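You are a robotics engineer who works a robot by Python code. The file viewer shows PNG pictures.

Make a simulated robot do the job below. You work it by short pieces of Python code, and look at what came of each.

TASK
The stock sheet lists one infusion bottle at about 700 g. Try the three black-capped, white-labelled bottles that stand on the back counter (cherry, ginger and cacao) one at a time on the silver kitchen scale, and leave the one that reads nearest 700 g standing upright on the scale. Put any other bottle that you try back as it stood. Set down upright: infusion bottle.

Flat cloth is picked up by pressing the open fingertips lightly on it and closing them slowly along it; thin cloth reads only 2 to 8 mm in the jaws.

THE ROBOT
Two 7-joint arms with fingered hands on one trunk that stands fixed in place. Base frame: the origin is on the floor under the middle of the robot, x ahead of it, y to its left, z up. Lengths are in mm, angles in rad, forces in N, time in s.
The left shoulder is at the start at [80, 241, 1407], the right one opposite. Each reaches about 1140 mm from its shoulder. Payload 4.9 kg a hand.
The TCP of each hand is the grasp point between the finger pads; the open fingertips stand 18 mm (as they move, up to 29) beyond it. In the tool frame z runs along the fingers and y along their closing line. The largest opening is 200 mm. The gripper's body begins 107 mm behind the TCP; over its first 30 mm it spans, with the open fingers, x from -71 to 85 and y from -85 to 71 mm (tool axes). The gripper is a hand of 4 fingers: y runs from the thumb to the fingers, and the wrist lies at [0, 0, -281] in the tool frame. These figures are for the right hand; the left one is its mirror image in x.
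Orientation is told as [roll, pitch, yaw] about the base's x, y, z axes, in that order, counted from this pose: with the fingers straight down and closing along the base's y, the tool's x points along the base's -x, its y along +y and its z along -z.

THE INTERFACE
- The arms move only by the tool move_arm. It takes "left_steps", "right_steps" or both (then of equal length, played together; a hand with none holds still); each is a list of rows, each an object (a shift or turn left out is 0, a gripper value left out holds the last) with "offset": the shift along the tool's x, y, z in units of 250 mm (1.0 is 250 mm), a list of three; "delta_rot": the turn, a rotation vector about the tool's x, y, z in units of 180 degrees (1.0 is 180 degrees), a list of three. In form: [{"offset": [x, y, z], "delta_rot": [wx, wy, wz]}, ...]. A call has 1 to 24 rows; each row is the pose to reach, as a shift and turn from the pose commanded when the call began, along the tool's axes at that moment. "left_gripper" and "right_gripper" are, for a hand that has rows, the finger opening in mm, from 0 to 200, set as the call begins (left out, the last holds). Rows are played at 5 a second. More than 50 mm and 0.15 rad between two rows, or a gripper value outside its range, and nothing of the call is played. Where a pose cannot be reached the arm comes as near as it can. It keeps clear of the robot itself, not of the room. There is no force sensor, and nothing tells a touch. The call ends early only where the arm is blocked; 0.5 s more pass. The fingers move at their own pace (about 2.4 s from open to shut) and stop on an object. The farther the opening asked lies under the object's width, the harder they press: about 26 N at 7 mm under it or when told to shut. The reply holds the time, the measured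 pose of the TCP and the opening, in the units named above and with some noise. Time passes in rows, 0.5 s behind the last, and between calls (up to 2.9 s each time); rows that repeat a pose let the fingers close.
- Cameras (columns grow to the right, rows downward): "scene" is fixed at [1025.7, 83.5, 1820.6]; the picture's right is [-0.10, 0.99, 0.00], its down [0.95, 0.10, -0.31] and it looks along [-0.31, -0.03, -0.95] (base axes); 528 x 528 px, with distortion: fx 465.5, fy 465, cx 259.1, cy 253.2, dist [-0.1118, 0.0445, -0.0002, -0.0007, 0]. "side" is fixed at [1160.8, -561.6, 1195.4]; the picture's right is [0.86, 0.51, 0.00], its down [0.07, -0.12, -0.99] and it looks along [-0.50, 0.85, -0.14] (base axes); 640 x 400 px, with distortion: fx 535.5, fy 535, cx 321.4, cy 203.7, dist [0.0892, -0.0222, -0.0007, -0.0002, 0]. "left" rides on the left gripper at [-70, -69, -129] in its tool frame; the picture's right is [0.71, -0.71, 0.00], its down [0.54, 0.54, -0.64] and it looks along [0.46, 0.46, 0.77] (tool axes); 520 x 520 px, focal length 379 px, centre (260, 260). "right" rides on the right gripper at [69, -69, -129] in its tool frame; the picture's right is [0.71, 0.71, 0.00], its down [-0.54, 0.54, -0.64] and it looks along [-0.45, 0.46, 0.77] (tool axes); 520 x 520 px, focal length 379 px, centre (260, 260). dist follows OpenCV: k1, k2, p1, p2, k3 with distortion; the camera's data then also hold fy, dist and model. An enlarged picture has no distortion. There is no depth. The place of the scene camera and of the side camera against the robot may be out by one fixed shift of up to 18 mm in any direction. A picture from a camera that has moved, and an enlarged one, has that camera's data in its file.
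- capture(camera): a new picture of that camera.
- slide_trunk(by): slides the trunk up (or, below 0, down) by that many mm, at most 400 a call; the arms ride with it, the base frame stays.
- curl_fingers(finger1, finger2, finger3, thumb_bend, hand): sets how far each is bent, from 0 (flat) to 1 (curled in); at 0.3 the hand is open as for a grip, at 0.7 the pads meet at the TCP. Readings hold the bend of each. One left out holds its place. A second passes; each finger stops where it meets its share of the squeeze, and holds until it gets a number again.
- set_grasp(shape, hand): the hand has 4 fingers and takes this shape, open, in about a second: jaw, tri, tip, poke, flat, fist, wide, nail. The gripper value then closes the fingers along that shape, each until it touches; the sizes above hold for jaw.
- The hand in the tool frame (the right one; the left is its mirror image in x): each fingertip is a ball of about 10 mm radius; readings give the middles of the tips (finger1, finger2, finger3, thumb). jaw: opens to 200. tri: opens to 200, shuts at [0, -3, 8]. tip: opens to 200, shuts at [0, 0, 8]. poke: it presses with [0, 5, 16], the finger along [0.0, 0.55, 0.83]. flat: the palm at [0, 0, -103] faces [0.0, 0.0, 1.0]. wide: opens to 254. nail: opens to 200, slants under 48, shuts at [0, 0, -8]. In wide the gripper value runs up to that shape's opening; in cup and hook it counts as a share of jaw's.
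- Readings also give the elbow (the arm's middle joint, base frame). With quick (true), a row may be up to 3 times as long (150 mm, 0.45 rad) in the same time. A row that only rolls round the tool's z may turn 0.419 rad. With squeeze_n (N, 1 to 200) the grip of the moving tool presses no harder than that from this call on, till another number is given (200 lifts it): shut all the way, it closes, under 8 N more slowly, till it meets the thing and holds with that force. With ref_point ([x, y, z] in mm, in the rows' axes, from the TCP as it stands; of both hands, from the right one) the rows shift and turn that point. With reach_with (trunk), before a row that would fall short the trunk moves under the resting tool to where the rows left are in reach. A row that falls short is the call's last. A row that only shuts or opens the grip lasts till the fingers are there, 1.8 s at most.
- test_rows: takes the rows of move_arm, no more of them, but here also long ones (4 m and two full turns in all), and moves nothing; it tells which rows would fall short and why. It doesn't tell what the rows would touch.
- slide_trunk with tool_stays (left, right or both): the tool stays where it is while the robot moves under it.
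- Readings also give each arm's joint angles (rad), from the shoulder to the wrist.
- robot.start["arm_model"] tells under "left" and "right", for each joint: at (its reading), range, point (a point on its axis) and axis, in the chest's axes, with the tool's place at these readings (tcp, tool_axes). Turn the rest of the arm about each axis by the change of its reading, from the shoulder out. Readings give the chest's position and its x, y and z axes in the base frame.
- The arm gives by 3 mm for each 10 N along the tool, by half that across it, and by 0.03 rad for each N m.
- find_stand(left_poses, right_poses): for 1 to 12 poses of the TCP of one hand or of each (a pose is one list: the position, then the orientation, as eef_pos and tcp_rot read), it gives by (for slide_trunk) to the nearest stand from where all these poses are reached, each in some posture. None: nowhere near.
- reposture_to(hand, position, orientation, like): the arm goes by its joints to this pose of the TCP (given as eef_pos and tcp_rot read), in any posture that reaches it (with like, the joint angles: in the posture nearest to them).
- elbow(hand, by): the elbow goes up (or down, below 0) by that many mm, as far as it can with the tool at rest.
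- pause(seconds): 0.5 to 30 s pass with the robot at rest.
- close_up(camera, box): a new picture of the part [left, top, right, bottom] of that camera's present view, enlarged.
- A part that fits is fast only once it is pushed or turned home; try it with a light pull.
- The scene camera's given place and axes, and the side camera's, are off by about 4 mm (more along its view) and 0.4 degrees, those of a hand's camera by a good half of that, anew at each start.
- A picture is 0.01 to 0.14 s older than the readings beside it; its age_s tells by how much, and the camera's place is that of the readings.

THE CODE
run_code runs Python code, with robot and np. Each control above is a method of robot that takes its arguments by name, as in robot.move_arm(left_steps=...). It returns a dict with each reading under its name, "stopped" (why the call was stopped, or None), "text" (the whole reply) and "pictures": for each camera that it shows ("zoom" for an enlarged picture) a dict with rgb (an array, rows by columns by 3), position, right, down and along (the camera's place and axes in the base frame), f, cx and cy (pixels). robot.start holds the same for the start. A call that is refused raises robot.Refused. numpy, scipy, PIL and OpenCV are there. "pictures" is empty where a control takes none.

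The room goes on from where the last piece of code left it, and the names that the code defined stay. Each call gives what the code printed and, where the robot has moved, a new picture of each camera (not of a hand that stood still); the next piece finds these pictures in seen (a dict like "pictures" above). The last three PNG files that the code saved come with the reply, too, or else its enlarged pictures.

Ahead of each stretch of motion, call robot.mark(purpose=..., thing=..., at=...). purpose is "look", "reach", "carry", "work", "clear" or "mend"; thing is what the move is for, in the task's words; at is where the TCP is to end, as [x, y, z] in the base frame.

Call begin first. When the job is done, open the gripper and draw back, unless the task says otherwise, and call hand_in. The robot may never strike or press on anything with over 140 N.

Request:
begin()

```text
The code runs in /workdir/runs/start0.
t: 0.0
left_eef_pos: [506.0, 296.5, 1146.5]
left_tcp_rot: [0.0, 0.0, 0.0]
left_opening: 199.9
left_shape: jaw
left_bend: [0.3, 0.3, 0.3, 0.3]
left_fingertips: [[-109.6, -0.3, 8.1], [0.1, 110.4, 8.2], [110.3, 0.5, 7.7], [-0.3, -110.6, 7.9]]
left_joint angles: [-0.883, 1.203, 1.299, 2.311, -1.459, -2.012, 0.22]
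left_elbow: [377.7, -58.7, 1257.3]
right_eef_pos: [776.1, -236.9, 1156.6]
right_tcp_rot: [0.0, 0.001, 0.0]
right_opening: 200.0
right_shape: jaw
right_bend: [0.3, 0.3, 0.3, 0.3]
right_fingertips: [[109.3, -0.3, 8.1], [0.1, 109.2, 8.6], [-109.1, 0.3, 7.8], [-0.8, -110.1, 7.3]]
right_joint angles: [0.593, 1.232, -1.054, 1.48, 1.14, -2.018, -0.874]
right_elbow: [454.7, -449.5, 1279.7]
trunk travel left (down, up): [-425.0, 415.0]
chest position: [7.5, -2.0, 1406.0]
chest axes: [[1.0, 0.0004, -0.005], [-0.0004, 1.0, 0.0014], [0.005, -0.0014, 1.0]]
at 0 s; pictures: scene, right, left, side
```

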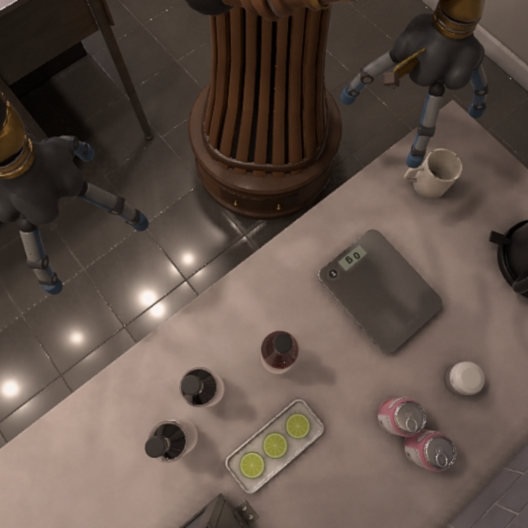

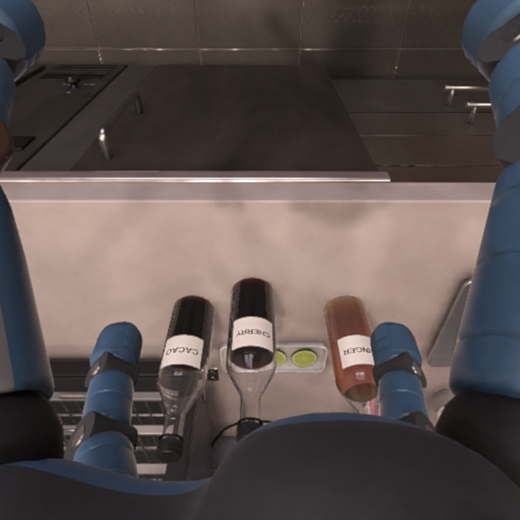

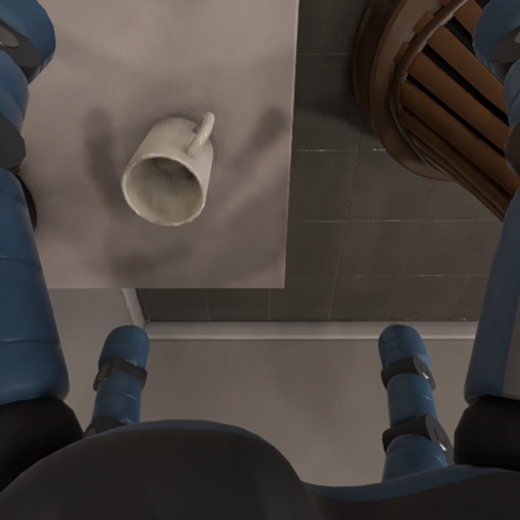

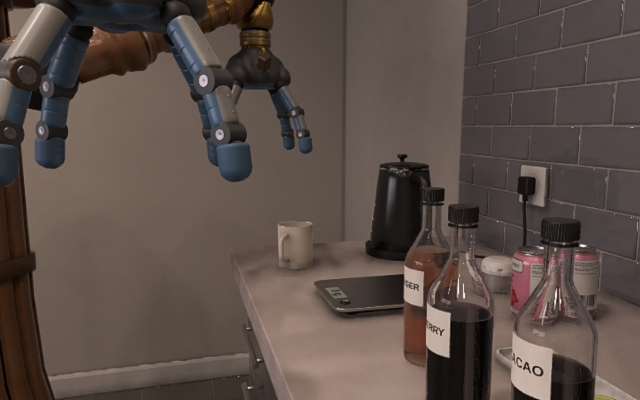

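```python
import numpy as np, cv2
from PIL import Image
np.set_printoptions(precision=3, suppress=True, linewidth=160)
print(robot.start.keys())
for c,p in robot.start['pictures'].items():
    print(c, {k:(v if k!='rgb' else v.shape) for k,v in p.items()})
print(robot.start['arm_model'])
z1=robot.close_up(camera='scene', box=[120,300,340,520])
print({k:(v if k!='rgb' else v.shape) for k,v in z1['pictures']['zoom'].items()})
z2=robot.close_up(camera='scene', box=[300,210,460,370])
z3=robot.close_up(camera='side', box=[380,160,620,400])
```

```text
dict_keys(['stopped', 'text', 't', 'left_eef_pos', 'left_tcp_rot', 'left_opening', 'left_shape', 'left_bend', 'left_fingertips', 'left_joint angles', 'left_elbow', 'right_eef_pos', 'right_tcp_rot', 'right_opening', 'right_shape', 'right_bend', 'right_fingertips', 'right_joint angles', 'right_elbow', 'trunk travel left (down, up)', 'chest position', 'chest axes', 'pictures', 'arm_model'])
scene {'position': array([1025.7,   83.5, 1820.6]), 'right': array([-0.103,  0.995,  0.   ]), 'down': array([ 0.947,  0.098, -0.307]), 'along': array([-0.305, -0.032, -0.952]), 'f': 465.5, 'cx': 259.1, 'cy': 253.2, 'fy': 465.0, 'dist': array([-0.112,  0.044, -0.   , -0.001,  0.   ]), 'model': 'radial', 'age_s': 0.023, 'rgb': (528, 528, 3)}
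right {'position': array([ 707.6, -307.4, 1287.1]), 'right': array([-0.707,  0.707,  0.001]), 'down': array([0.542, 0.542, 0.642]), 'along': array([ 0.454,  0.455, -0.767]), 'f': 378.8, 'cx': 260.0, 'cy': 260.0, 'age_s': 0.028, 'rgb': (520, 520, 3)}
left {'position': array([ 576.1,  228. , 1275.3]), 'right': array([-0.706, -0.708, -0.001]), 'down': array([-0.541,  0.54 ,  0.644]), 'along': array([-0.456,  0.456, -0.765]), 'f': 378.8, 'cx': 260.0, 'cy': 260.0, 'age_s': 0.034, 'rgb': (520, 520, 3)}
side {'position': array([1160.8, -561.6, 1195.4]), 'right': array([0.862, 0.507, 0.   ]), 'down': array([ 0.072, -0.123, -0.99 ]), 'along': array([-0.502,  0.853, -0.143]), 'f': 535.5, 'cx': 321.4, 'cy': 203.7, 'fy': 535.0, 'dist': array([ 0.089, -0.022, -0.001, -0.   ,  0.   ]), 'model': 'radial', 'age_s': 0.038, 'rgb': (400, 640, 3)}
{'left': {'at': [-0.88226, 1.20271, 1.29818, 2.30994, -1.45892, -2.01271, 0.22061], 'range': [[-1.8675, 1.8675], [-1.15192, 2.16421], [-2.56563, 2.56563], [0.03491, 2.56563], [-2.86234, 2.86234], [-2.00713, 2.00713], [-3.00197, 3.00197]], 'point': [[72.5, 243.0, 110.5], [73.0, 242.9, 0.2], [152.8, 146.2, -47.6], [372.2, -57.3, -148.5], [438.4, 52.3, -95.7], [492.7, 300.1, 24.4], [493.4, 300.0, -45.6]], 'axis': [[-0.005, 0.0014, 1.0], [-0.7722, -0.6354, -0.003], [-0.5946, 0.721, 0.3559], [0.0079, -0.4375, 0.8992], [-0.1936, -0.8829, -0.4278], [0.9758, -0.2185, 0.0093], [-0.0091, 0.0019, 1.0]], 'slides': [False, False, False, False, False, False, False], 'tcp': [495.3, 299.6, -256.3], 'tool_axes': [[-1.0, -0.0003, -0.0091], [-0.0003, 1.0, -0.0019], [0.0091, -0.0019, -1.0]]}, 'right': {'at': [0.59289, 1.23185, -1.05366, 1.48039, 1.13987, -2.01743, -0.87476], 'range': [[-1.8675, 1.8675], [-1.15192, 2.16421], [-2.56563, 2.56563], [0.03491, 2.56563], [-2.86234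, 2.86234], [-2.00713, 2.00713], [-3.00197, 3.00197]], 'point': [[72.5, -238.8, 111.2], [73.0, -239.0, 0.8], [178.2, -309.8, -43.1], [449.2, -448.8, -126.3], [570.1, -396.3, -83.9], [763.2, -233.6, 38.8], [763.8, -233.8, -31.2]], 'axis': [[0.005, -0.0014, -1.0], [-0.5587, -0.8294, -0.0016], [0.7839, -0.5274, -0.3278], [-0.0406, -0.5703, 0.8204], [0.6879, 0.5795, 0.437], [0.6415, -0.7671, 0.0075], [0.0091, -0.0022, -1.0]], 'slides': [False, False, False, False, False, False, False], 'tcp': [765.7, -234.3, -241.9], 'tool_axes': [[-1.0, -0.0004, -0.0091], [-0.0003, 1.0, -0.0022], [0.0091, -0.0022, -1.0]]}}
{'position': array([1025.7,   83.5, 1820.6]), 'right': array([-0.103,  0.995,  0.   ]), 'down': array([ 0.947,  0.098, -0.307]), 'along': array([-0.305, -0.032, -0.952]), 'f': 1060.6, 'cx': 333.1, 'cy': -107.1, 'age_s': 0.023, 'rgb': (528, 528, 3)}
at 0 s; pictures: 002_zoom.png, 003_zoom.png, 004_zoom.png
```

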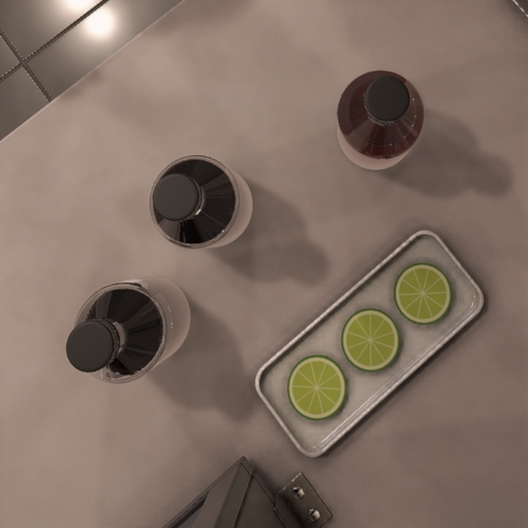

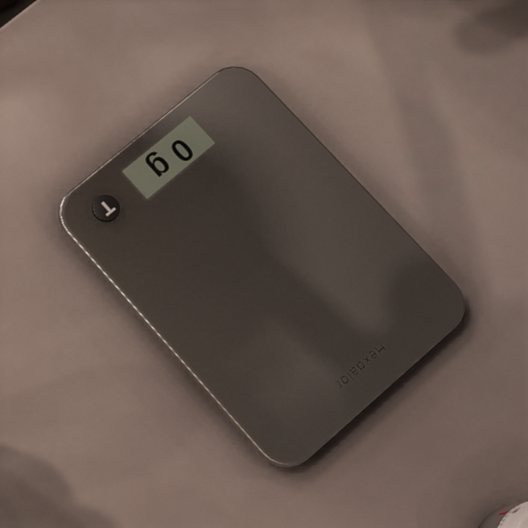

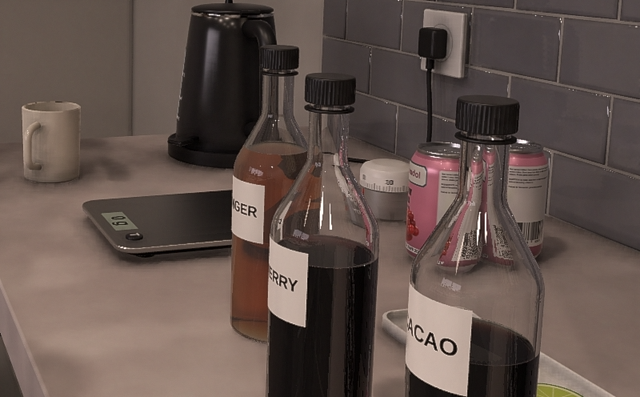

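```python
def ray(p,u,v):
    if 'dist' in p and p.get('dist') is not None:
        K=np.array([[p['f'],0,p['cx']],[0,p.get('fy',p['f']),p['cy']],[0,0,1]])
        x,y=cv2.undistortPoints(np.array([[[u,v]]],float),K,np.array(p['dist'],float))[0,0]
    else:
        x=(u-p['cx'])/p['f']; y=(v-p['cy'])/p.get('fy',p['f'])
    d=np.array(p['right'])*x+np.array(p['down'])*y+np.array(p['along'])
    return np.array(p['position'],float), d/np.linalg.norm(d)
def proj(p,X):
    X=np.array(X,float)-p['position']
    c=np.array([X@p['right'],X@p['down'],X@p['along']])
    if 'dist' in p and p.get('dist') is not None:
        K=np.array([[p['f'],0,p['cx']],[0,p.get('fy',p['f']),p['cy']],[0,0,1]])
        return cv2.projectPoints(c.reshape(1,1,3),np.zeros(3),np.zeros(3),K,np.array(p['dist'],float))[0][0,0]
    return np.array([p['cx']+p['f']*c[0]/c[2],p['cy']+p.get('fy',p['f'])*c[1]/c[2]])
def tri(*rays):
    A=np.zeros((3,3));b=np.zeros(3)
    for o,d in rays:
        M=np.eye(3)-np.outer(d,d);A+=M;b+=M@o
    X=np.linalg.solve(A,b)
    return X,[float(np.linalg.norm((np.eye(3)-np.outer(d,d))@(X-o))) for o,d in rays]
def onz(p,u,v,z):
    o,d=ray(p,u,v); return o+d*(z-o[2])/d[2]
Z1=z1['pictures']['zoom'];Z2=z2['pictures']['zoom'];Z3=z3['pictures']['zoom']
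z4=robot.close_up(camera='right', box=[140,260,400,520]); Z4=z4['pictures']['zoom']
z5=robot.close_up(camera='side', box=[290,240,430,340]); Z5=z5['pictures']['zoom']
for n,a,b in [('ginger',(387,97),(279,48)),('cherry',(177,196),(330,77)),('cacao',(92,345),(487,100))]:
    print(n,tri(ray(Z1,*a),ray(Z3,*b)))
print('T',tri(ray(Z2,105,208),ray(Z3,134,236)))
```

```text
ginger (array([ 934.594,  109.441, 1114.686]), [1.6219374764893768, 1.6219374764895003])
cherry (array([1011.013,  -18.82 , 1114.142]), [1.4512774935328123, 1.4512774935328145])
cacao (array([1104.393,  -57.522, 1114.104]), [0.7119712409605856, 0.7119712409610507])
T (array([757.298, 206.843, 903.454]), [2.687076870091557, 2.6870768700914365])
at 0 s; pictures: 005_zoom.png, 006_zoom.png
```

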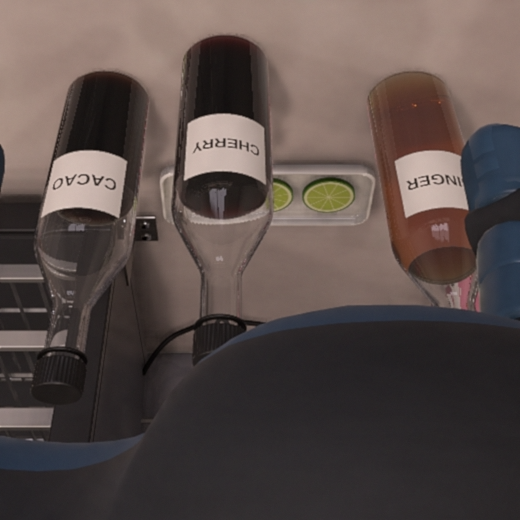

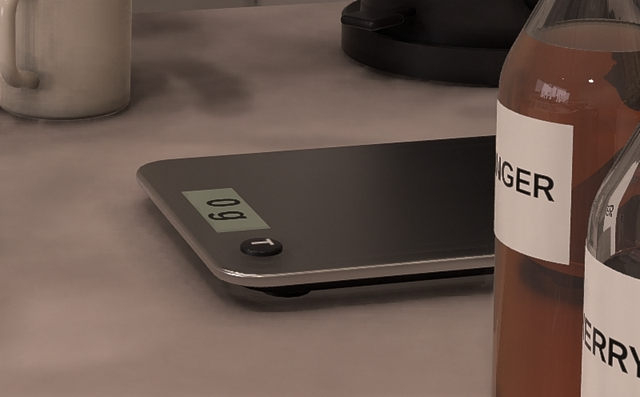

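```python
from scipy.spatial.transform import Rotation as Rot
R0=np.diag([-1.,1,-1])
def Rof(rpy): return Rot.from_euler('xyz',rpy).as_matrix()@R0
def tips(r,h):
    R=Rof(r[h+'_tcp_rot']); return np.array(r[h+'_eef_pos'])+np.array(r[h+'_fingertips'])@R.T
S=robot.start
T=np.vstack([tips(S,'right'),tips(S,'left')])
print(T)
def draw(p,pts,name,scale=1,col=(0,255,0),r=2):
    im=cv2.resize(np.ascontiguousarray(p['rgb']),None,fx=scale,fy=scale,interpolation=cv2.INTER_CUBIC)
    for X in pts:
        u=(proj(p,X)+0.5)*scale-0.5
        if np.all(np.abs(u)<5000): cv2.circle(im,(int(round(u[0])),int(round(u[1]))),r,col,-1)
    Image.fromarray(im).save(name)
a=robot.close_up(camera='scene', box=[0,125,175,300])['pictures']['zoom']
b=robot.close_up(camera='scene', box=[330,30,500,200])['pictures']['zoom']
c=robot.close_up(camera='side', box=[0,20,330,226])['pictures']['zoom']
draw(a,T,'a.png',2);draw(b,T,'b.png',2);draw(c,T,'c.png',2)
for p in (a,b,c): print([ (proj(p,X)*2).round() for X in T])
```

```text
[[ 666.792 -237.2   1148.609]
 [ 775.991 -127.7   1148.   ]
 [ 885.192 -236.6   1148.691]
 [ 776.893 -347.    1149.299]
 [ 615.6    296.2   1138.4  ]
 [ 505.9    406.9   1138.3  ]
 [ 395.7    297.    1138.8  ]
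 [ 506.3    185.9   1138.6  ]]
[array([550., 192.]), array([860., 584.]), array([370., 931.]), array([ 67., 509.]), array([2418.,  222.]), array([2789.,  -67.]), array([2422., -398.]), array([2052., -131.])]
[array([-1416.,   777.]), array([-1101.,  1174.]), array([-1597.,  1526.]), array([-1904.,  1098.]), array([478., 807.]), array([855., 514.]), array([483., 179.]), array([107., 449.])]
[array([209., 591.]), array([824., 581.]), array([873., 639.]), array([ 23., 660.]), array([1160.,  524.]), array([1100.,  509.]), array([817., 512.]), array([836., 529.])]
at 0 s; pictures: a.png, b.png, c.png
```

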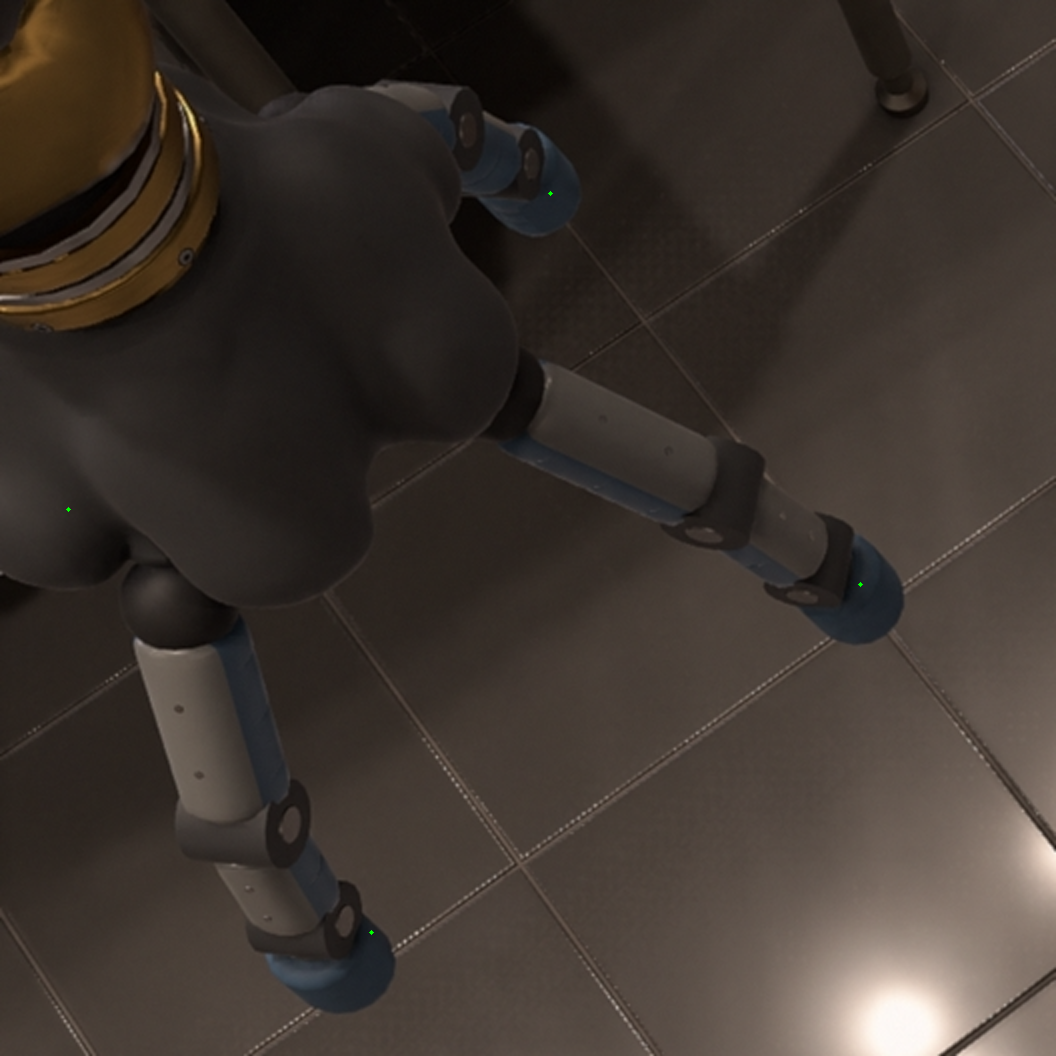

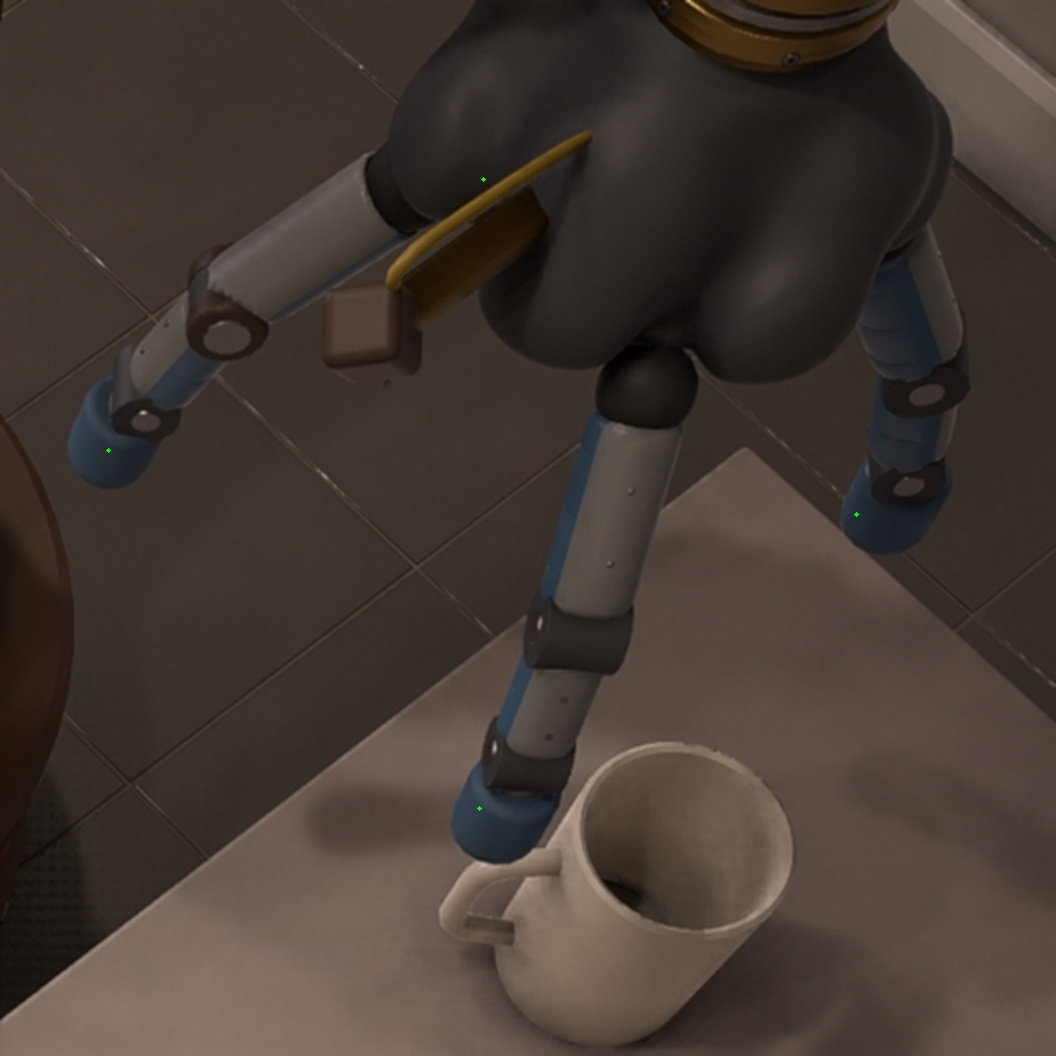

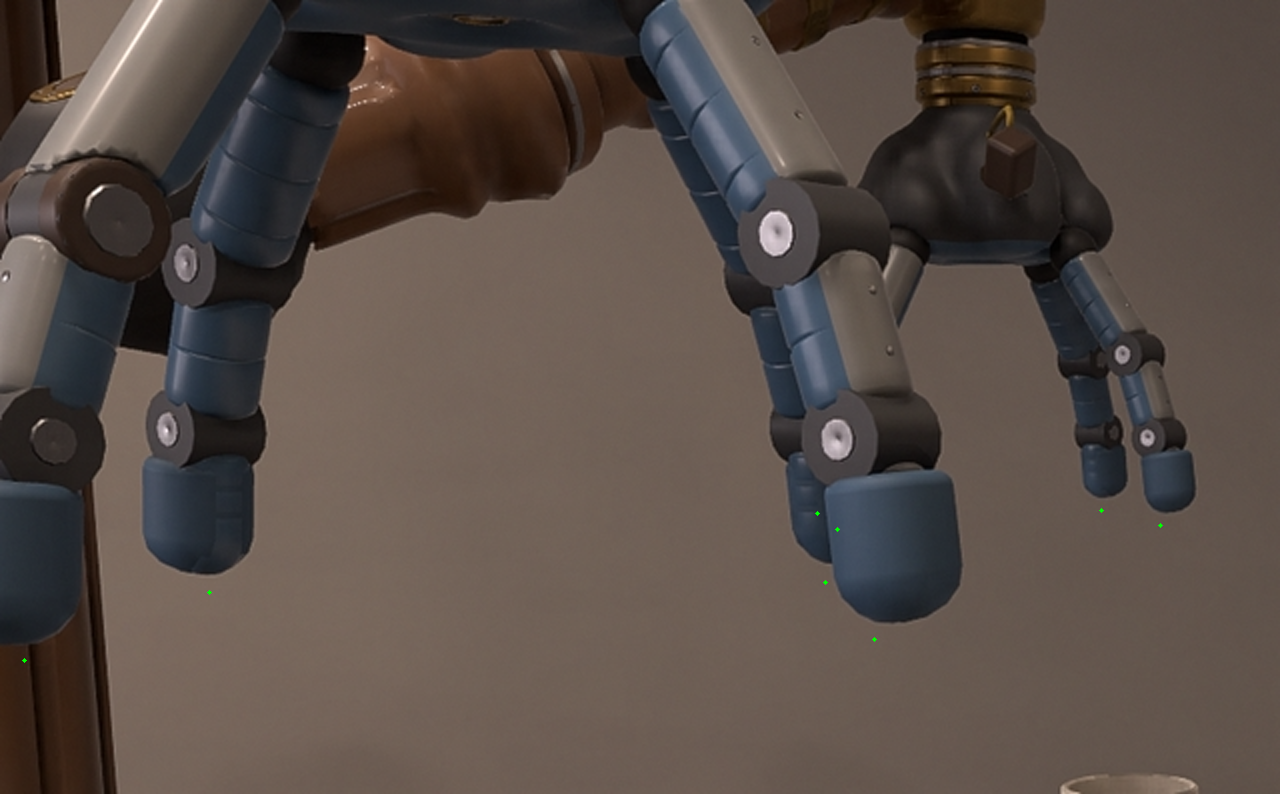

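```python
d=robot.close_up(camera='left', box=[100,90,320,310])['pictures']['zoom']
e=robot.close_up(camera='side', box=[220,205,350,286])['pictures']['zoom']
f=robot.close_up(camera='right', box=[150,370,280,500])['pictures']['zoom']
for p,n in ((d,'d'),(e,'e'),(f,'f')): draw(p,[],n+'.png',2)
```

```text
at 0 s; pictures: d.png, e.png, f.png
```

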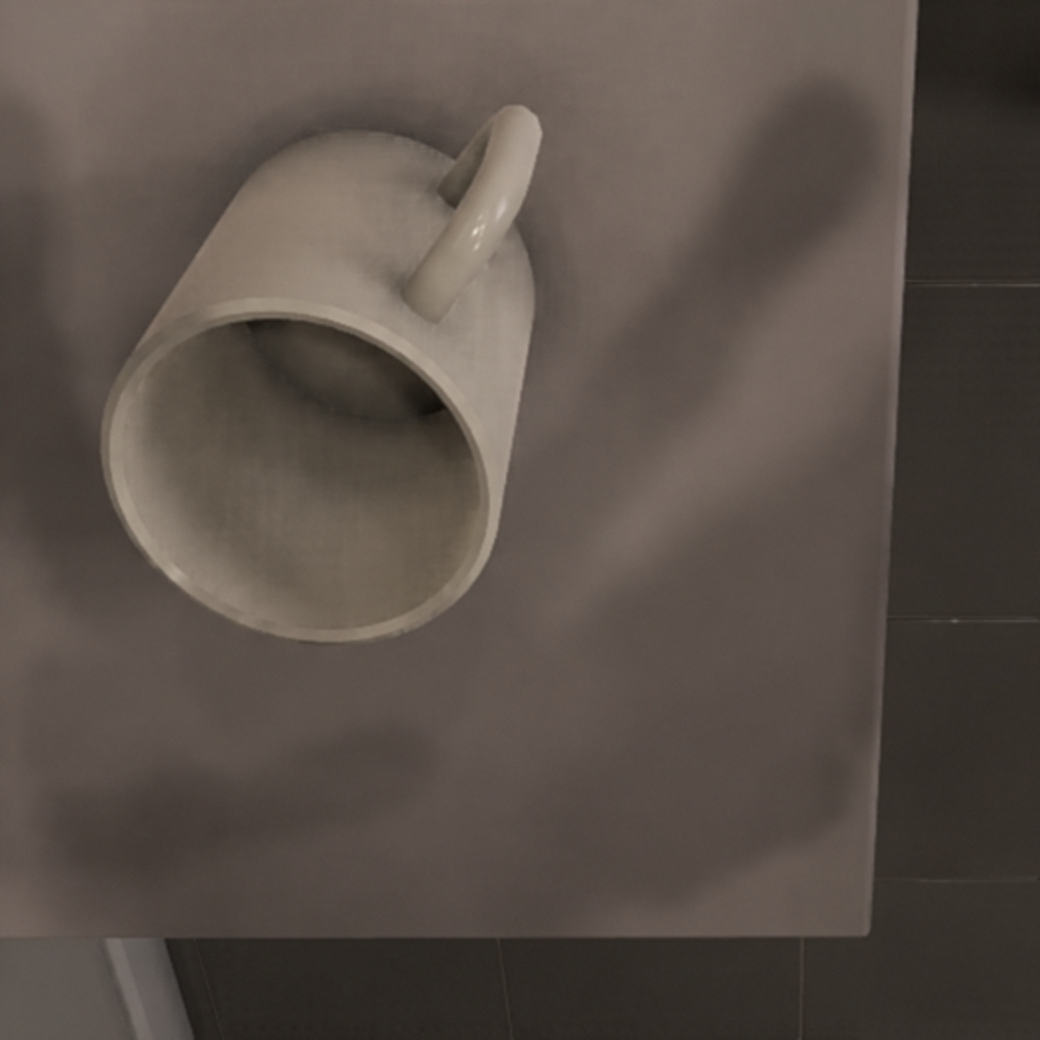

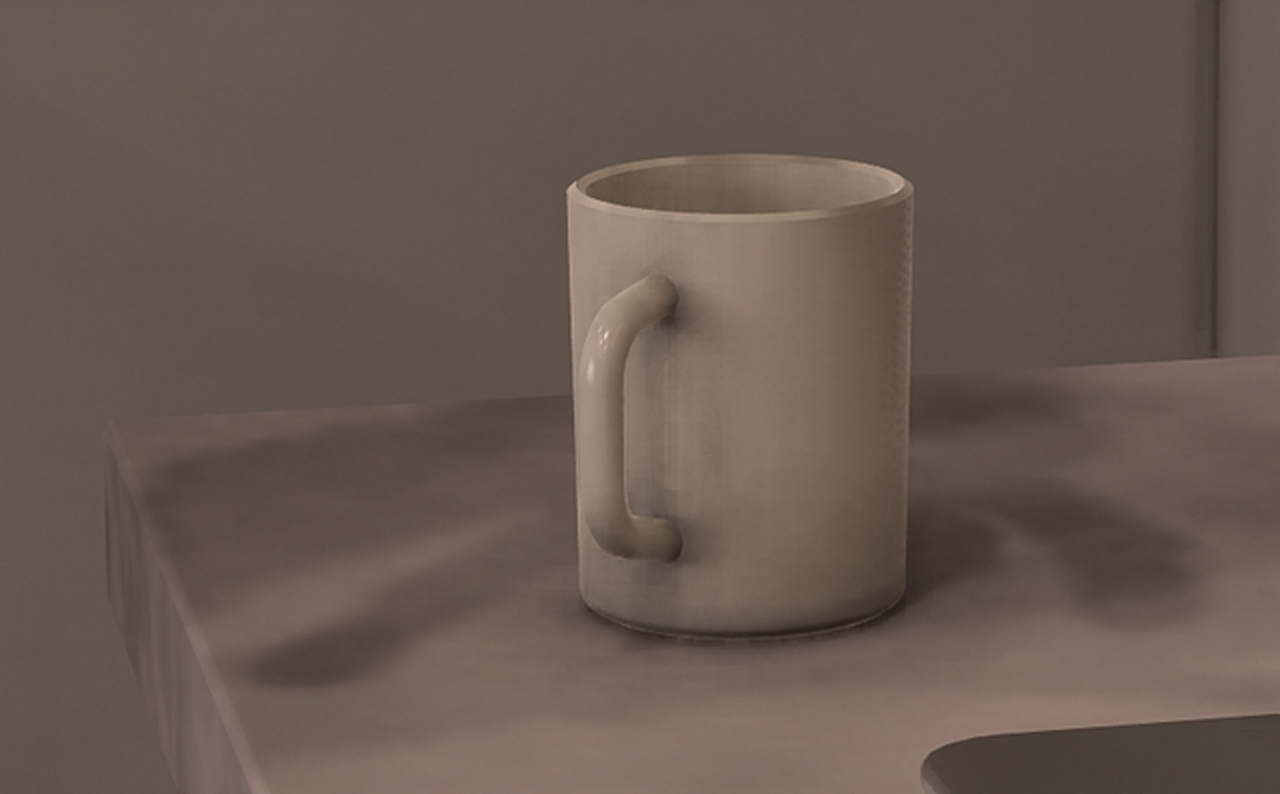

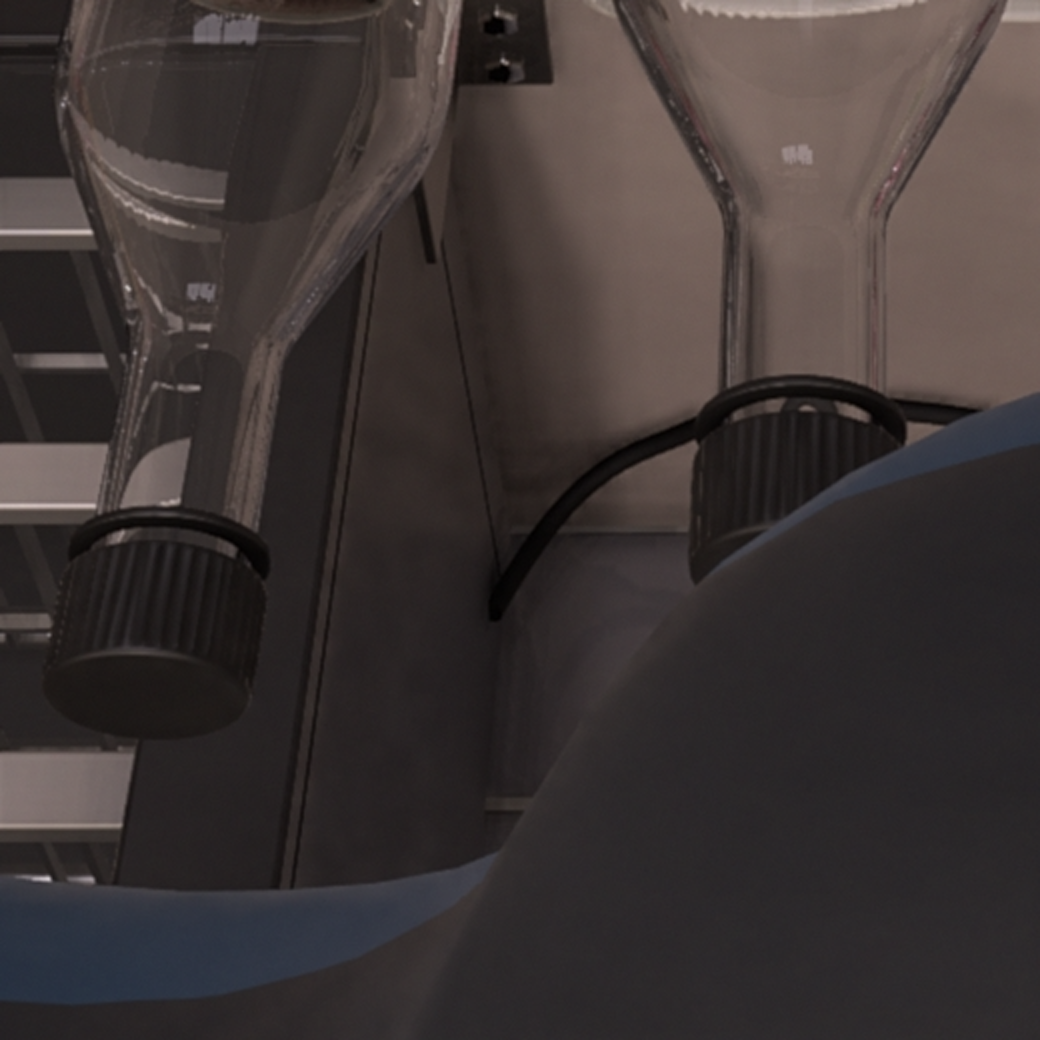

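```python
from scipy.optimize import least_squares
h=lambda u,v:((u+.5)/2-.5,(v+.5)/2-.5)
obs={
'corner':[('scene',b,h(746,448)),('left',d,h(868,935)),('side',e,h(108,422))],
'mugtop':[('scene',b,h(680,840)),('left',d,h(302,469)),('side',e,h(740,186))],
'mughand':[('left',d,h(426,300)),('side',e,h(660,298))],
'ginger':[('scene',Z1,(387,97)),('side',Z3,(279,48))],
'cherry':[('scene',Z1,(177,196)),('side',Z3,(330,77))],
'cacao':[('scene',Z1,(92,345)),('side',Z3,(487,100)),('right',f,h(148,694))],
'lime1':[('scene',Z1,(423,293)),('right',Z4,(329,195))],
'bolt1':[('scene',Z1,(298,493)),('right',f,h(497,22))],
'bolt2':[('scene',Z1,(313,515)),('right',f,h(503,70))],
'T':[('scene',Z2,(105,208)),('side',Z5,(261,244))],
}
# fingertip centres (approx): pixel of ball centre, true centre is ~3mm outward of listed
def tipc(i,out=3):
    c=np.array(S['right_eef_pos'] if i<4 else S['left_eef_pos'],float); v=T[i]-c; v[2]=0; return T[i]+out*v/np.linalg.norm(v)
known=[('side',c,h(203,533),tipc(0)),('side',c,h(895,574),tipc(2)),('side',c,h(1170,492),tipc(4)),('side',c,h(1105,478),tipc(5)),
('scene',a,h(538,192),tipc(0)),('scene',a,h(860,597),tipc(1)),('scene',a,h(345,965),tipc(2)),('scene',b,h(498,818),tipc(4)),('scene',b,h(885,512),tipc(5)),('scene',b,h(110,447),tipc(7))]
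cams=['scene','side','left','right']
def corr(p,cam,x):
    i=cams.index(cam); q=dict(p)
    sh=x[3+6*i:6+6*i]+(x[:3] if i<2 else 0); Rr=Rot.from_rotvec(x[6+6*i:9+6*i]).as_matrix()
    q['position']=p['position']+sh
    for k in('right','down','along'): q[k]=Rr@p[k]
    return q
names=list(obs)
X0=np.array([tri(*[ray(p,*uv) for _,p,uv in obs[n]])[0] for n in names])
def perp(p,uv,X):
    o,dd=ray(p,*uv); return np.cross(dd,X-o)
def res(v):
    x=v[:27];P=v[27:].reshape(-1,3);r=[x[:3]/10]
    for i in range(4):
        s=1 if i<2 else .55
        r+= [x[3+6*i:6+6*i]/(2.5*s), x[6+6*i:9+6*i]/(0.004*s)]
    for n,X in zip(names,P):
        for cam,p,uv in obs[n]: r.append(perp(corr(p,cam,x),uv,X)/0.8)
    for cam,p,uv,X in known: r.append(perp(corr(p,cam,x),uv,X)/2)
    return np.concatenate(r)
sol=least_squares(res,np.r_[np.zeros(27),X0.ravel()],x_scale='jac')
CX=sol.x[:27];P=dict(zip(names,sol.x[27:].reshape(-1,3)))
print(sol.cost,CX[:3],CX[3:].reshape(4,6))
for n in names: print(n,P[n],[round(np.linalg.norm(perp(corr(p,cam,CX),uv,P[n])),1) for cam,p,uv in obs[n]])
for cam,p,uv,X in known: print(cam,perp(corr(p,cam,CX),uv,X))
```

```text
5.615916425999042 [ -5.608   0.51  -11.456] [[ 0.317 -0.717  0.831 -0.002  0.002 -0.   ]
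 [-0.667  0.749 -1.547 -0.003 -0.002 -0.002]
 [ 0.818  0.438 -0.312  0.    -0.001 -0.001]
 [-0.729  1.158  0.263  0.001  0.     0.002]]
corner [271.639 484.967 867.272] [np.float64(0.4), np.float64(0.3), np.float64(0.1)]
mugtop [515.843 415.708 964.662] [np.float64(0.0), np.float64(0.2), np.float64(0.2)]
mughand [517.379 380.061 945.401] [np.float64(0.3), np.float64(0.3)]
ginger [ 928.873  108.517 1099.478] [np.float64(0.2), np.float64(0.2)]
cherry [1005.45   -20.709 1099.582] [np.float64(0.0), np.float64(0.0)]
cacao [1098.946  -60.252 1099.69 ] [np.float64(0.4), np.float64(0.2), np.float64(0.4)]
lime1 [1056.319  159.808  874.64 ] [np.float64(0.1), np.float64(0.1)]
bolt1 [1212.92    73.615  873.303] [np.float64(0.1), np.float64(0.1)]
bolt2 [1226.618   87.074  873.935] [np.float64(0.1), np.float64(0.1)]
T [751.285 206.362 888.918] [np.float64(0.1), np.float64(0.1)]
side [-0.171 -0.251  0.088]
side [ 0.639  0.44  -0.816]
side [ 0.421  0.258 -0.101]
side [-0.432 -0.336 -1.038]
scene [ 0.387  0.919 -0.654]
scene [ 0.767  0.294 -0.376]
scene [ 1.262  1.225 -0.845]
scene [-0.563 -0.74   0.102]
scene [ 0.551 -0.397 -0.615]
scene [-0.534 -0.282  0.367]
at 0 s; pictures: none, as the robot has not moved
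```

```python
C=lambda p,cam:corr(p,cam,CX)
sc=C(S['pictures']['scene'],'scene'); sd=C(S['pictures']['side'],'side')
def onaxis(p,uv,xy):
    o,dd=ray(p,*uv); t=((np.array(xy)-o[:2])@dd[:2])/(dd[:2]@dd[:2]); X=o+t*dd
    return np.linalg.norm(X[:2]-xy).round(1),X[2].round(1)
z=C(Z3,'side')
for n,pts in [('cacao',[(456,102),(519,102),(456,135),(464,150),(510,150),(464,183),(510,186),(411,270),(543,275),(406,380),(539,385)]),('ginger',[(232,165),(231,320),(260,50),(299,50),(260,345)]),('cherry',[(271,230),(379,232),(268,380),(376,380)])]:
    print(n,[onaxis(z,uv,P[n][:2]) for uv in pts])
z=C(Z2,'scene')
zs=887
for n,uv in [('c1',(236,66)),('c2',(60,212)),('c3',(287,467)),('c4',(467,310)),('disp',(169,157)),('d1',(191,117)),('d2',(215,143)),('d3',(146,198)),('d4',(122,171))]:
    print(n,onz(z,*uv,zs))
# edges
E=[((75,188),(210,77)),((255,73),(461,293)),((457,331),(306,459)),((265,457),(64,226))]
L=[(onz(z,*p,zs),onz(z,*q,zs)) for p,q in E]
def inter(l1,l2):
    t=np.linalg.solve(np.c_[(l1[1]-l1[0])[:2],-(l2[1]-l2[0])[:2]],(l2[0]-l1[0])[:2]); return l1[0]+t[0]*(l1[1]-l1[0])
K=np.array([inter(L[i],L[(i+1)%4]) for i in range(4)]);print(K,K.mean(0),[np.linalg.norm(K[i]-K[i-1]) for i in range(4)])
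for n,uv,zz in [('can1',(408,416),990),('can2',(440,454),990),('timer',(466,378),920),('kettle handle',(497,238),890),('edge',(0,448),868),('edge',(200,294),868),('toaster',(222,494),1000),('wall',(470,500),868),('wall',(527,440),868)]:
    print(n,onz(sc,*uv,zz))
k=robot.close_up(camera='scene', box=[120,400,300,528])['pictures']['zoom']
k2=robot.close_up(camera='scene', box=[348,180,528,500])['pictures']['zoom']
k3=robot.close_up(camera='right', box=[20,330,240,520])['pictures']['zoom']
```

```text
cacao [(np.float64(14.8), np.float64(1097.8)), (np.float64(15.3), np.float64(1100.0)), (np.float64(13.8), np.float64(1080.0)), (np.float64(9.4), np.float64(1072.2)), (np.float64(12.6), np.float64(1074.4)), (np.float64(8.4), np.float64(1054.3)), (np.float64(13.8), np.float64(1055.2)), (np.float64(32.6), np.float64(1002.7)), (np.float64(32.3), np.float64(1010.0)), (np.float64(32.1), np.float64(938.2)), (np.float64(34.4), np.float64(949.5))]
ginger [(np.float64(33.9), np.float64(1004.5)), (np.float64(31.8), np.float64(873.8)), (np.float64(14.3), np.float64(1097.6)), (np.float64(15.4), np.float64(1098.3)), (np.float64(7.9), np.float64(853.7))]
cherry [(np.float64(32.7), np.float64(1000.1)), (np.float64(32.9), np.float64(1004.4)), (np.float64(31.7), np.float64(898.5)), (np.float64(35.4), np.float64(907.6))]
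c1 [644.137 287.986 887.   ]
c2 [756.395 177.973 887.   ]
c3 [903.235 325.805 887.   ]
c4 [794.196 437.043 887.   ]
disp [712.113 246.259 887.   ]
d1 [683.065 259.527 887.   ]
d2 [699.462 275.759 887.   ]
d3 [741.398 232.607 887.   ]
d4 [724.755 216.288 887.   ]
[[635.715 288.789 887.   ]
 [794.899 444.566 887.   ]
 [910.147 323.735 887.   ]
 [755.176 171.005 887.   ]] [773.984 307.024 887.   ] [np.float64(167.76147560260193), np.float64(222.7236865244707), np.float64(166.97920345941932), np.float64(217.58307055396506)]
can1 [1019.436  336.174  990.   ]
can2 [1076.884  392.402  990.   ]
timer [940.993 468.465 920.   ]
kettle handle [636.563 558.894 890.   ]
edge [1166.132 -412.127  868.   ]
edge [817.089 -62.578 868.   ]
toaster [1169.646   37.395 1000.   ]
wall [1164.186  497.538  868.   ]
wall [1046.87   613.713  868.   ]
at 0 s; pictures: 013_zoom.png, 014_zoom.png, 015_zoom.png
```

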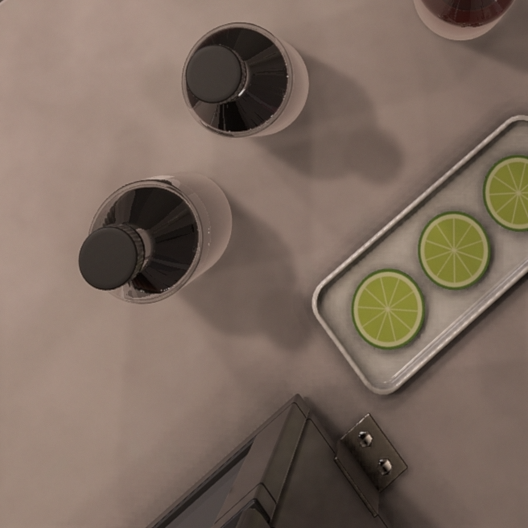

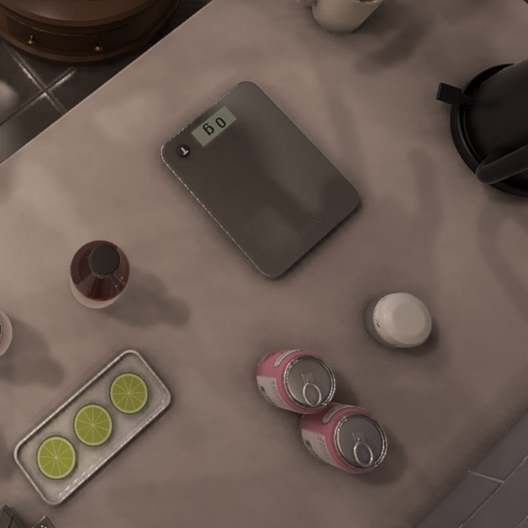

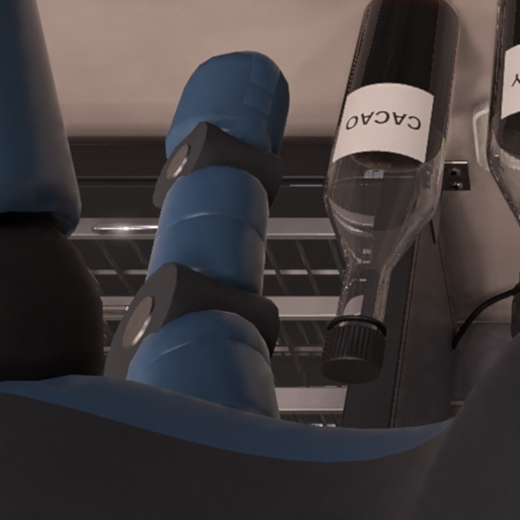

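```python
cc=C(c,'side')
def onplane(p,uv,ax,val):
    o,dd=ray(p,*uv); return o+dd*(val-o[ax])/dd[ax]
tcp=np.array(S['right_eef_pos'])
for n,uv,yy in [('mid cap',(776,232),-236.6-14),('dist cap',(837,439),-236.6-13),('tip L',(828,520),-236.6),('tip R',(958,520),-236.6),('tip end',(897,622),-236.6),('tip top',(890,478),-236.6),('base',(672,0),-236.6),('prox L',(690,130),-236.6),('prox R',(790,90),-236.6),('palm',(480,20),-236.9)]:
    print(n,onplane(cc,h(*uv),1,yy)-tcp)
tl=np.array(S['left_eef_pos'])
for n,uv,yy in [('mid cap',(1122,354),296-14),('dist cap',(1147,437),296-13),('base',(1076,247),296),('knuckle',(1112,215),296),('wrist L',(917,80),296),('wrist R',(1035,80),296)]:
    print(n,onplane(cc,h(*uv),1,yy)-tl)
AM=S['arm_model']
def fk(hand,q,chest,axes=None,full=False):
    m=AM[hand]; R=np.eye(3); t=np.zeros(3); pts=[]
    for i in range(7):
        p=np.array(m['point'][i]); ax=np.array(m['axis'][i]); ax=ax/np.linalg.norm(ax)
        pts.append(R@p+t)
        Ri=Rot.from_rotvec(ax*(q[i]-m['at'][i])).as_matrix()
        t=t+R@(p-Ri@p); R=R@Ri
    A=np.array(S['chest axes']).T if axes is None else np.array(axes).T
    pos=A@(R@np.array(m['tcp'])+t)+chest; Rt=A@R@np.array(m['tool_axes']).T
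    if full: return pos,Rt,np.array(pts)@A.T+chest
    return pos,Rt
ch0=np.array(S['chest position'])
print(fk('right',S['right_joint angles'],ch0,full=True))
g=robot.close_up(camera='side', box=[0,0,340,212])['pictures']['zoom']
```

```text
mid cap [ 95.233 -13.7    57.664]
dist cap [108.244 -12.7    18.164]
tip L [93.969  0.3    1.516]
tip R [127.077   0.3     2.471]
tip end [111.256   0.3   -18.35 ]
tip top [110.351   0.3    10.298]
base [ 56.229   0.3   106.542]
prox L [59.892  0.3   80.49 ]
prox R [87.294  0.3   86.475]
palm [ -0.896   0.    107.579]
mid cap [ 94.704 -14.5    57.111]
dist cap [107.935 -13.5    17.933]
base [ 59.168  -0.5   109.214]
knuckle [ 80.365  -0.5   123.539]
wrist L [-36.896  -0.5   195.182]
wrist R [ 36.036  -0.5   189.759]
(array([ 771.969, -235.916, 1159.836]), array([[-1.   ,  0.   ,  0.003],
       [ 0.   ,  1.   , -0.001],
       [-0.003, -0.001, -1.   ]]), array([[  80.652, -240.927, 1516.503],
       [  80.6  , -240.972, 1406.1  ],
       [ 185.606, -311.684, 1361.594],
       [ 456.242, -450.488, 1276.878],
       [ 577.361, -398.023, 1318.696],
       [ 771.095, -235.438, 1440.55 ],
       [ 771.289, -235.583, 1370.547]]))
at 0 s; pictures: 016_zoom.png
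```

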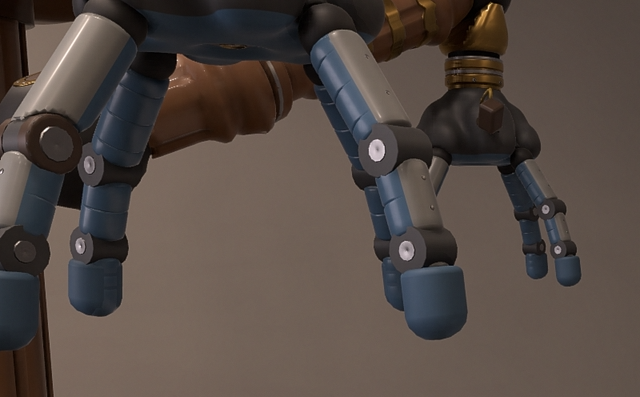

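```python
from scipy.spatial.transform import Slerp
from scipy.interpolate import CubicSpline, PchipInterpolator
def RR(psi,th): return Rof([0,-np.radians(90-th),np.radians(psi)])
def rpy(R): return Rot.from_matrix(R@R0).as_euler('xyz')
cmd={hh:(np.array(S[hh+'_eef_pos'],float),Rof(S[hh+'_tcp_rot'])) for hh in('left','right')}
def rows(hand,poses,base=None):
    p0,Rb=base or cmd[hand]
    return [{'offset':list(map(float,Rb.T@(p-p0)/250)),'delta_rot':list(map(float,Rot.from_matrix(Rb.T@R).as_rotvec()/np.pi))} for p,R in poses]
def gpose(xy,psi,th=30,zg=1066,depth=10):
    R=RR(psi,th); return np.array([xy[0],xy[1],zg])-depth*R[:,2],R
B={n:P[n][:2].copy() for n in('ginger','cherry','cacao')}
SCXY=np.array([783.,316.])
def back(pose,dd): return pose[0]-dd*pose[1][:,2],pose[1]
seq=[back(gpose(B['ginger'],35),110),gpose(B['ginger'],35),gpose(SCXY,40,zg=1110),gpose(SCXY,40,zg=1085),gpose((850,0),35,zg=1110),gpose(B['cherry'],25),gpose((930,-180),35),gpose(B['cacao'],38)]
r=robot.test_rows(right_steps=rows('right',seq)); print(r['text'])
for s_ in seq: print(s_[0],s_[0]-281*s_[1][:,2],np.linalg.norm(s_[0]-281*s_[1][:,2]-[80,-241,1406]))
print(robot.find_stand(right_poses=[list(p)+list(rpy(R)) for p,R in seq])['text'])
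def swing(a):
    Rz=Rot.from_euler('z',a,degrees=True).as_matrix(); sh=np.array([80,241,0.]); return sh+Rz@(cmd['left'][0]-sh),Rz@cmd['left'][1]
print(swing(70)[0]); print(robot.test_rows(left_steps=rows('left',[swing(a) for a in (20,40,55,70)]))['text'])
```

```text
every row is in reach
right fingertips at the last pose, as now bent (base frame): [[1055.0, -94.0, 974.0], [1030.0, 25.0, 1068.0], [1140.0, -27.0, 1163.0], [1165.0, -147.0, 1069.0]]
[ 843.744   48.909 1126.   ] [ 644.401  -90.673 1266.5  ] 600.5055336777708
[ 921.779  103.549 1071.   ] [ 722.436  -36.032 1211.5  ] 701.8301228295497
[ 776.366  310.433 1115.   ] [ 589.947  154.009 1255.5  ] 662.365281973358
[ 776.366  310.433 1090.   ] [ 589.947  154.009 1230.5  ] 668.4891672747182
[ 842.906   -4.967 1115.   ] [ 643.563 -144.549 1255.5  ] 591.2326016747053
[ 997.601  -24.369 1071.   ] [ 777.048 -127.214 1211.5  ] 732.5661435251834
[ 922.906 -184.967 1071.   ] [ 723.563 -324.549 1211.5  ] 677.4833158596922
[1092.122  -65.583 1071.   ] [ 900.357 -215.407 1211.5  ] 843.4869906960305
by: None
[ 173.548  660.291 1146.5  ]
every row is in reach
left fingertips at the last pose, as now bent (base frame): [[210.0, 765.0, 1139.0], [69.0, 699.0, 1139.0], [135.0, 558.0, 1139.0], [276.0, 624.0, 1139.0]]
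at 0 s; pictures: scene, side
```

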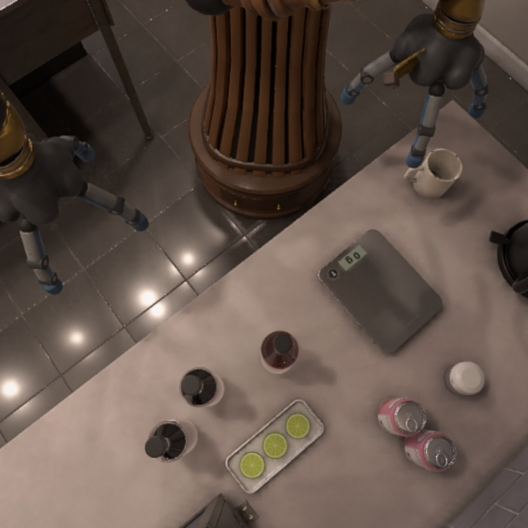

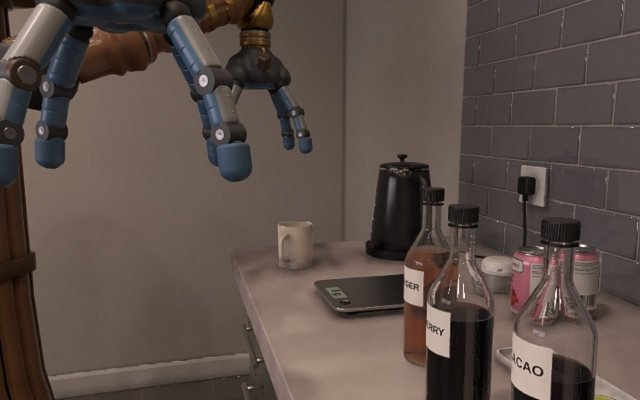

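```python
for p,R in seq:
    print(p.round(), robot.find_stand(right_poses=[list(map(float,p))+list(map(float,rpy(R)))])['text'])
def ik(hand,pose,q0,chest=ch0,w=0.02):
    lo,hi=np.array(AM[hand]['range']).T
    q0=np.clip(q0,lo+1e-3,hi-1e-3)
    def f_(q):
        p,R=fk(hand,q,chest); return np.r_[(p-pose[0])/100,Rot.from_matrix(R.T@pose[1]).as_rotvec()*3,w*(q-q0)]
    s=least_squares(f_,q0,bounds=(lo,hi)); return s.x,np.abs(s.fun[:6]).max()
q=np.array(S['right_joint angles'])
for s_ in seq:
    q,err=ik('right',s_,q); print(q,round(err,4),fk('right',q,ch0,full=True)[2][3])
q=np.array(S['left_joint angles']);q[0]+=np.radians(70);print(fk('left',q,ch0,full=True)[2])
```

```text
[ 844.   49. 1126.] by: 0.0
[ 922.  104. 1071.] by: -100.0
[ 776.  310. 1115.] by: 0.0
[ 776.  310. 1090.] by: 0.0
[ 843.   -5. 1115.] by: 0.0
[ 998.  -24. 1071.] by: -100.0
[ 923. -185. 1071.] by: 0.0
[1092.  -66. 1071.] by: None
[ 0.565  0.877 -1.243  1.8    0.527 -0.985 -1.162] 0.0002 [ 399.438 -396.413 1130.633]
[ 0.357  0.935 -1.208  1.44   0.533 -0.778 -1.18 ] 0.0001 [ 439.517 -333.372 1152.423]
[ 0.052  0.927 -1.182  1.589  0.288 -1.019 -0.896] 0.0001 [ 449.409 -221.74  1150.497]
[ 0.056  0.898 -1.197  1.567  0.26  -0.981 -0.893] 0.0 [ 441.544 -222.346 1139.464]
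[ 0.693  0.874 -1.295  1.829  0.598 -0.942 -1.228] 0.0001 [ 375.556 -434.089 1127.888]
[ 0.439  0.984 -1.189  1.312  0.551 -0.729 -1.172] 0.0001 [ 441.853 -368.014 1171.441]
[ 0.862  0.937 -1.283  1.534  1.046 -0.739 -1.724] 0.0003 [ 349.984 -494.037 1150.999]
[ 0.229  1.158 -0.985  0.635  1.451 -0.614 -2.258] 0.0008 [ 496.378 -302.236 1247.682]
[[  80.455  240.874 1516.478]
 [  80.387  240.845 1406.175]
 [ 198.431  282.52  1357.877]
 [ 464.454  418.583 1255.65 ]
 [ 384.137  518.435 1308.2  ]
 [ 170.009  654.549 1428.206]
 [ 170.133  654.887 1358.203]]
at 0 s; pictures: scene, side
```

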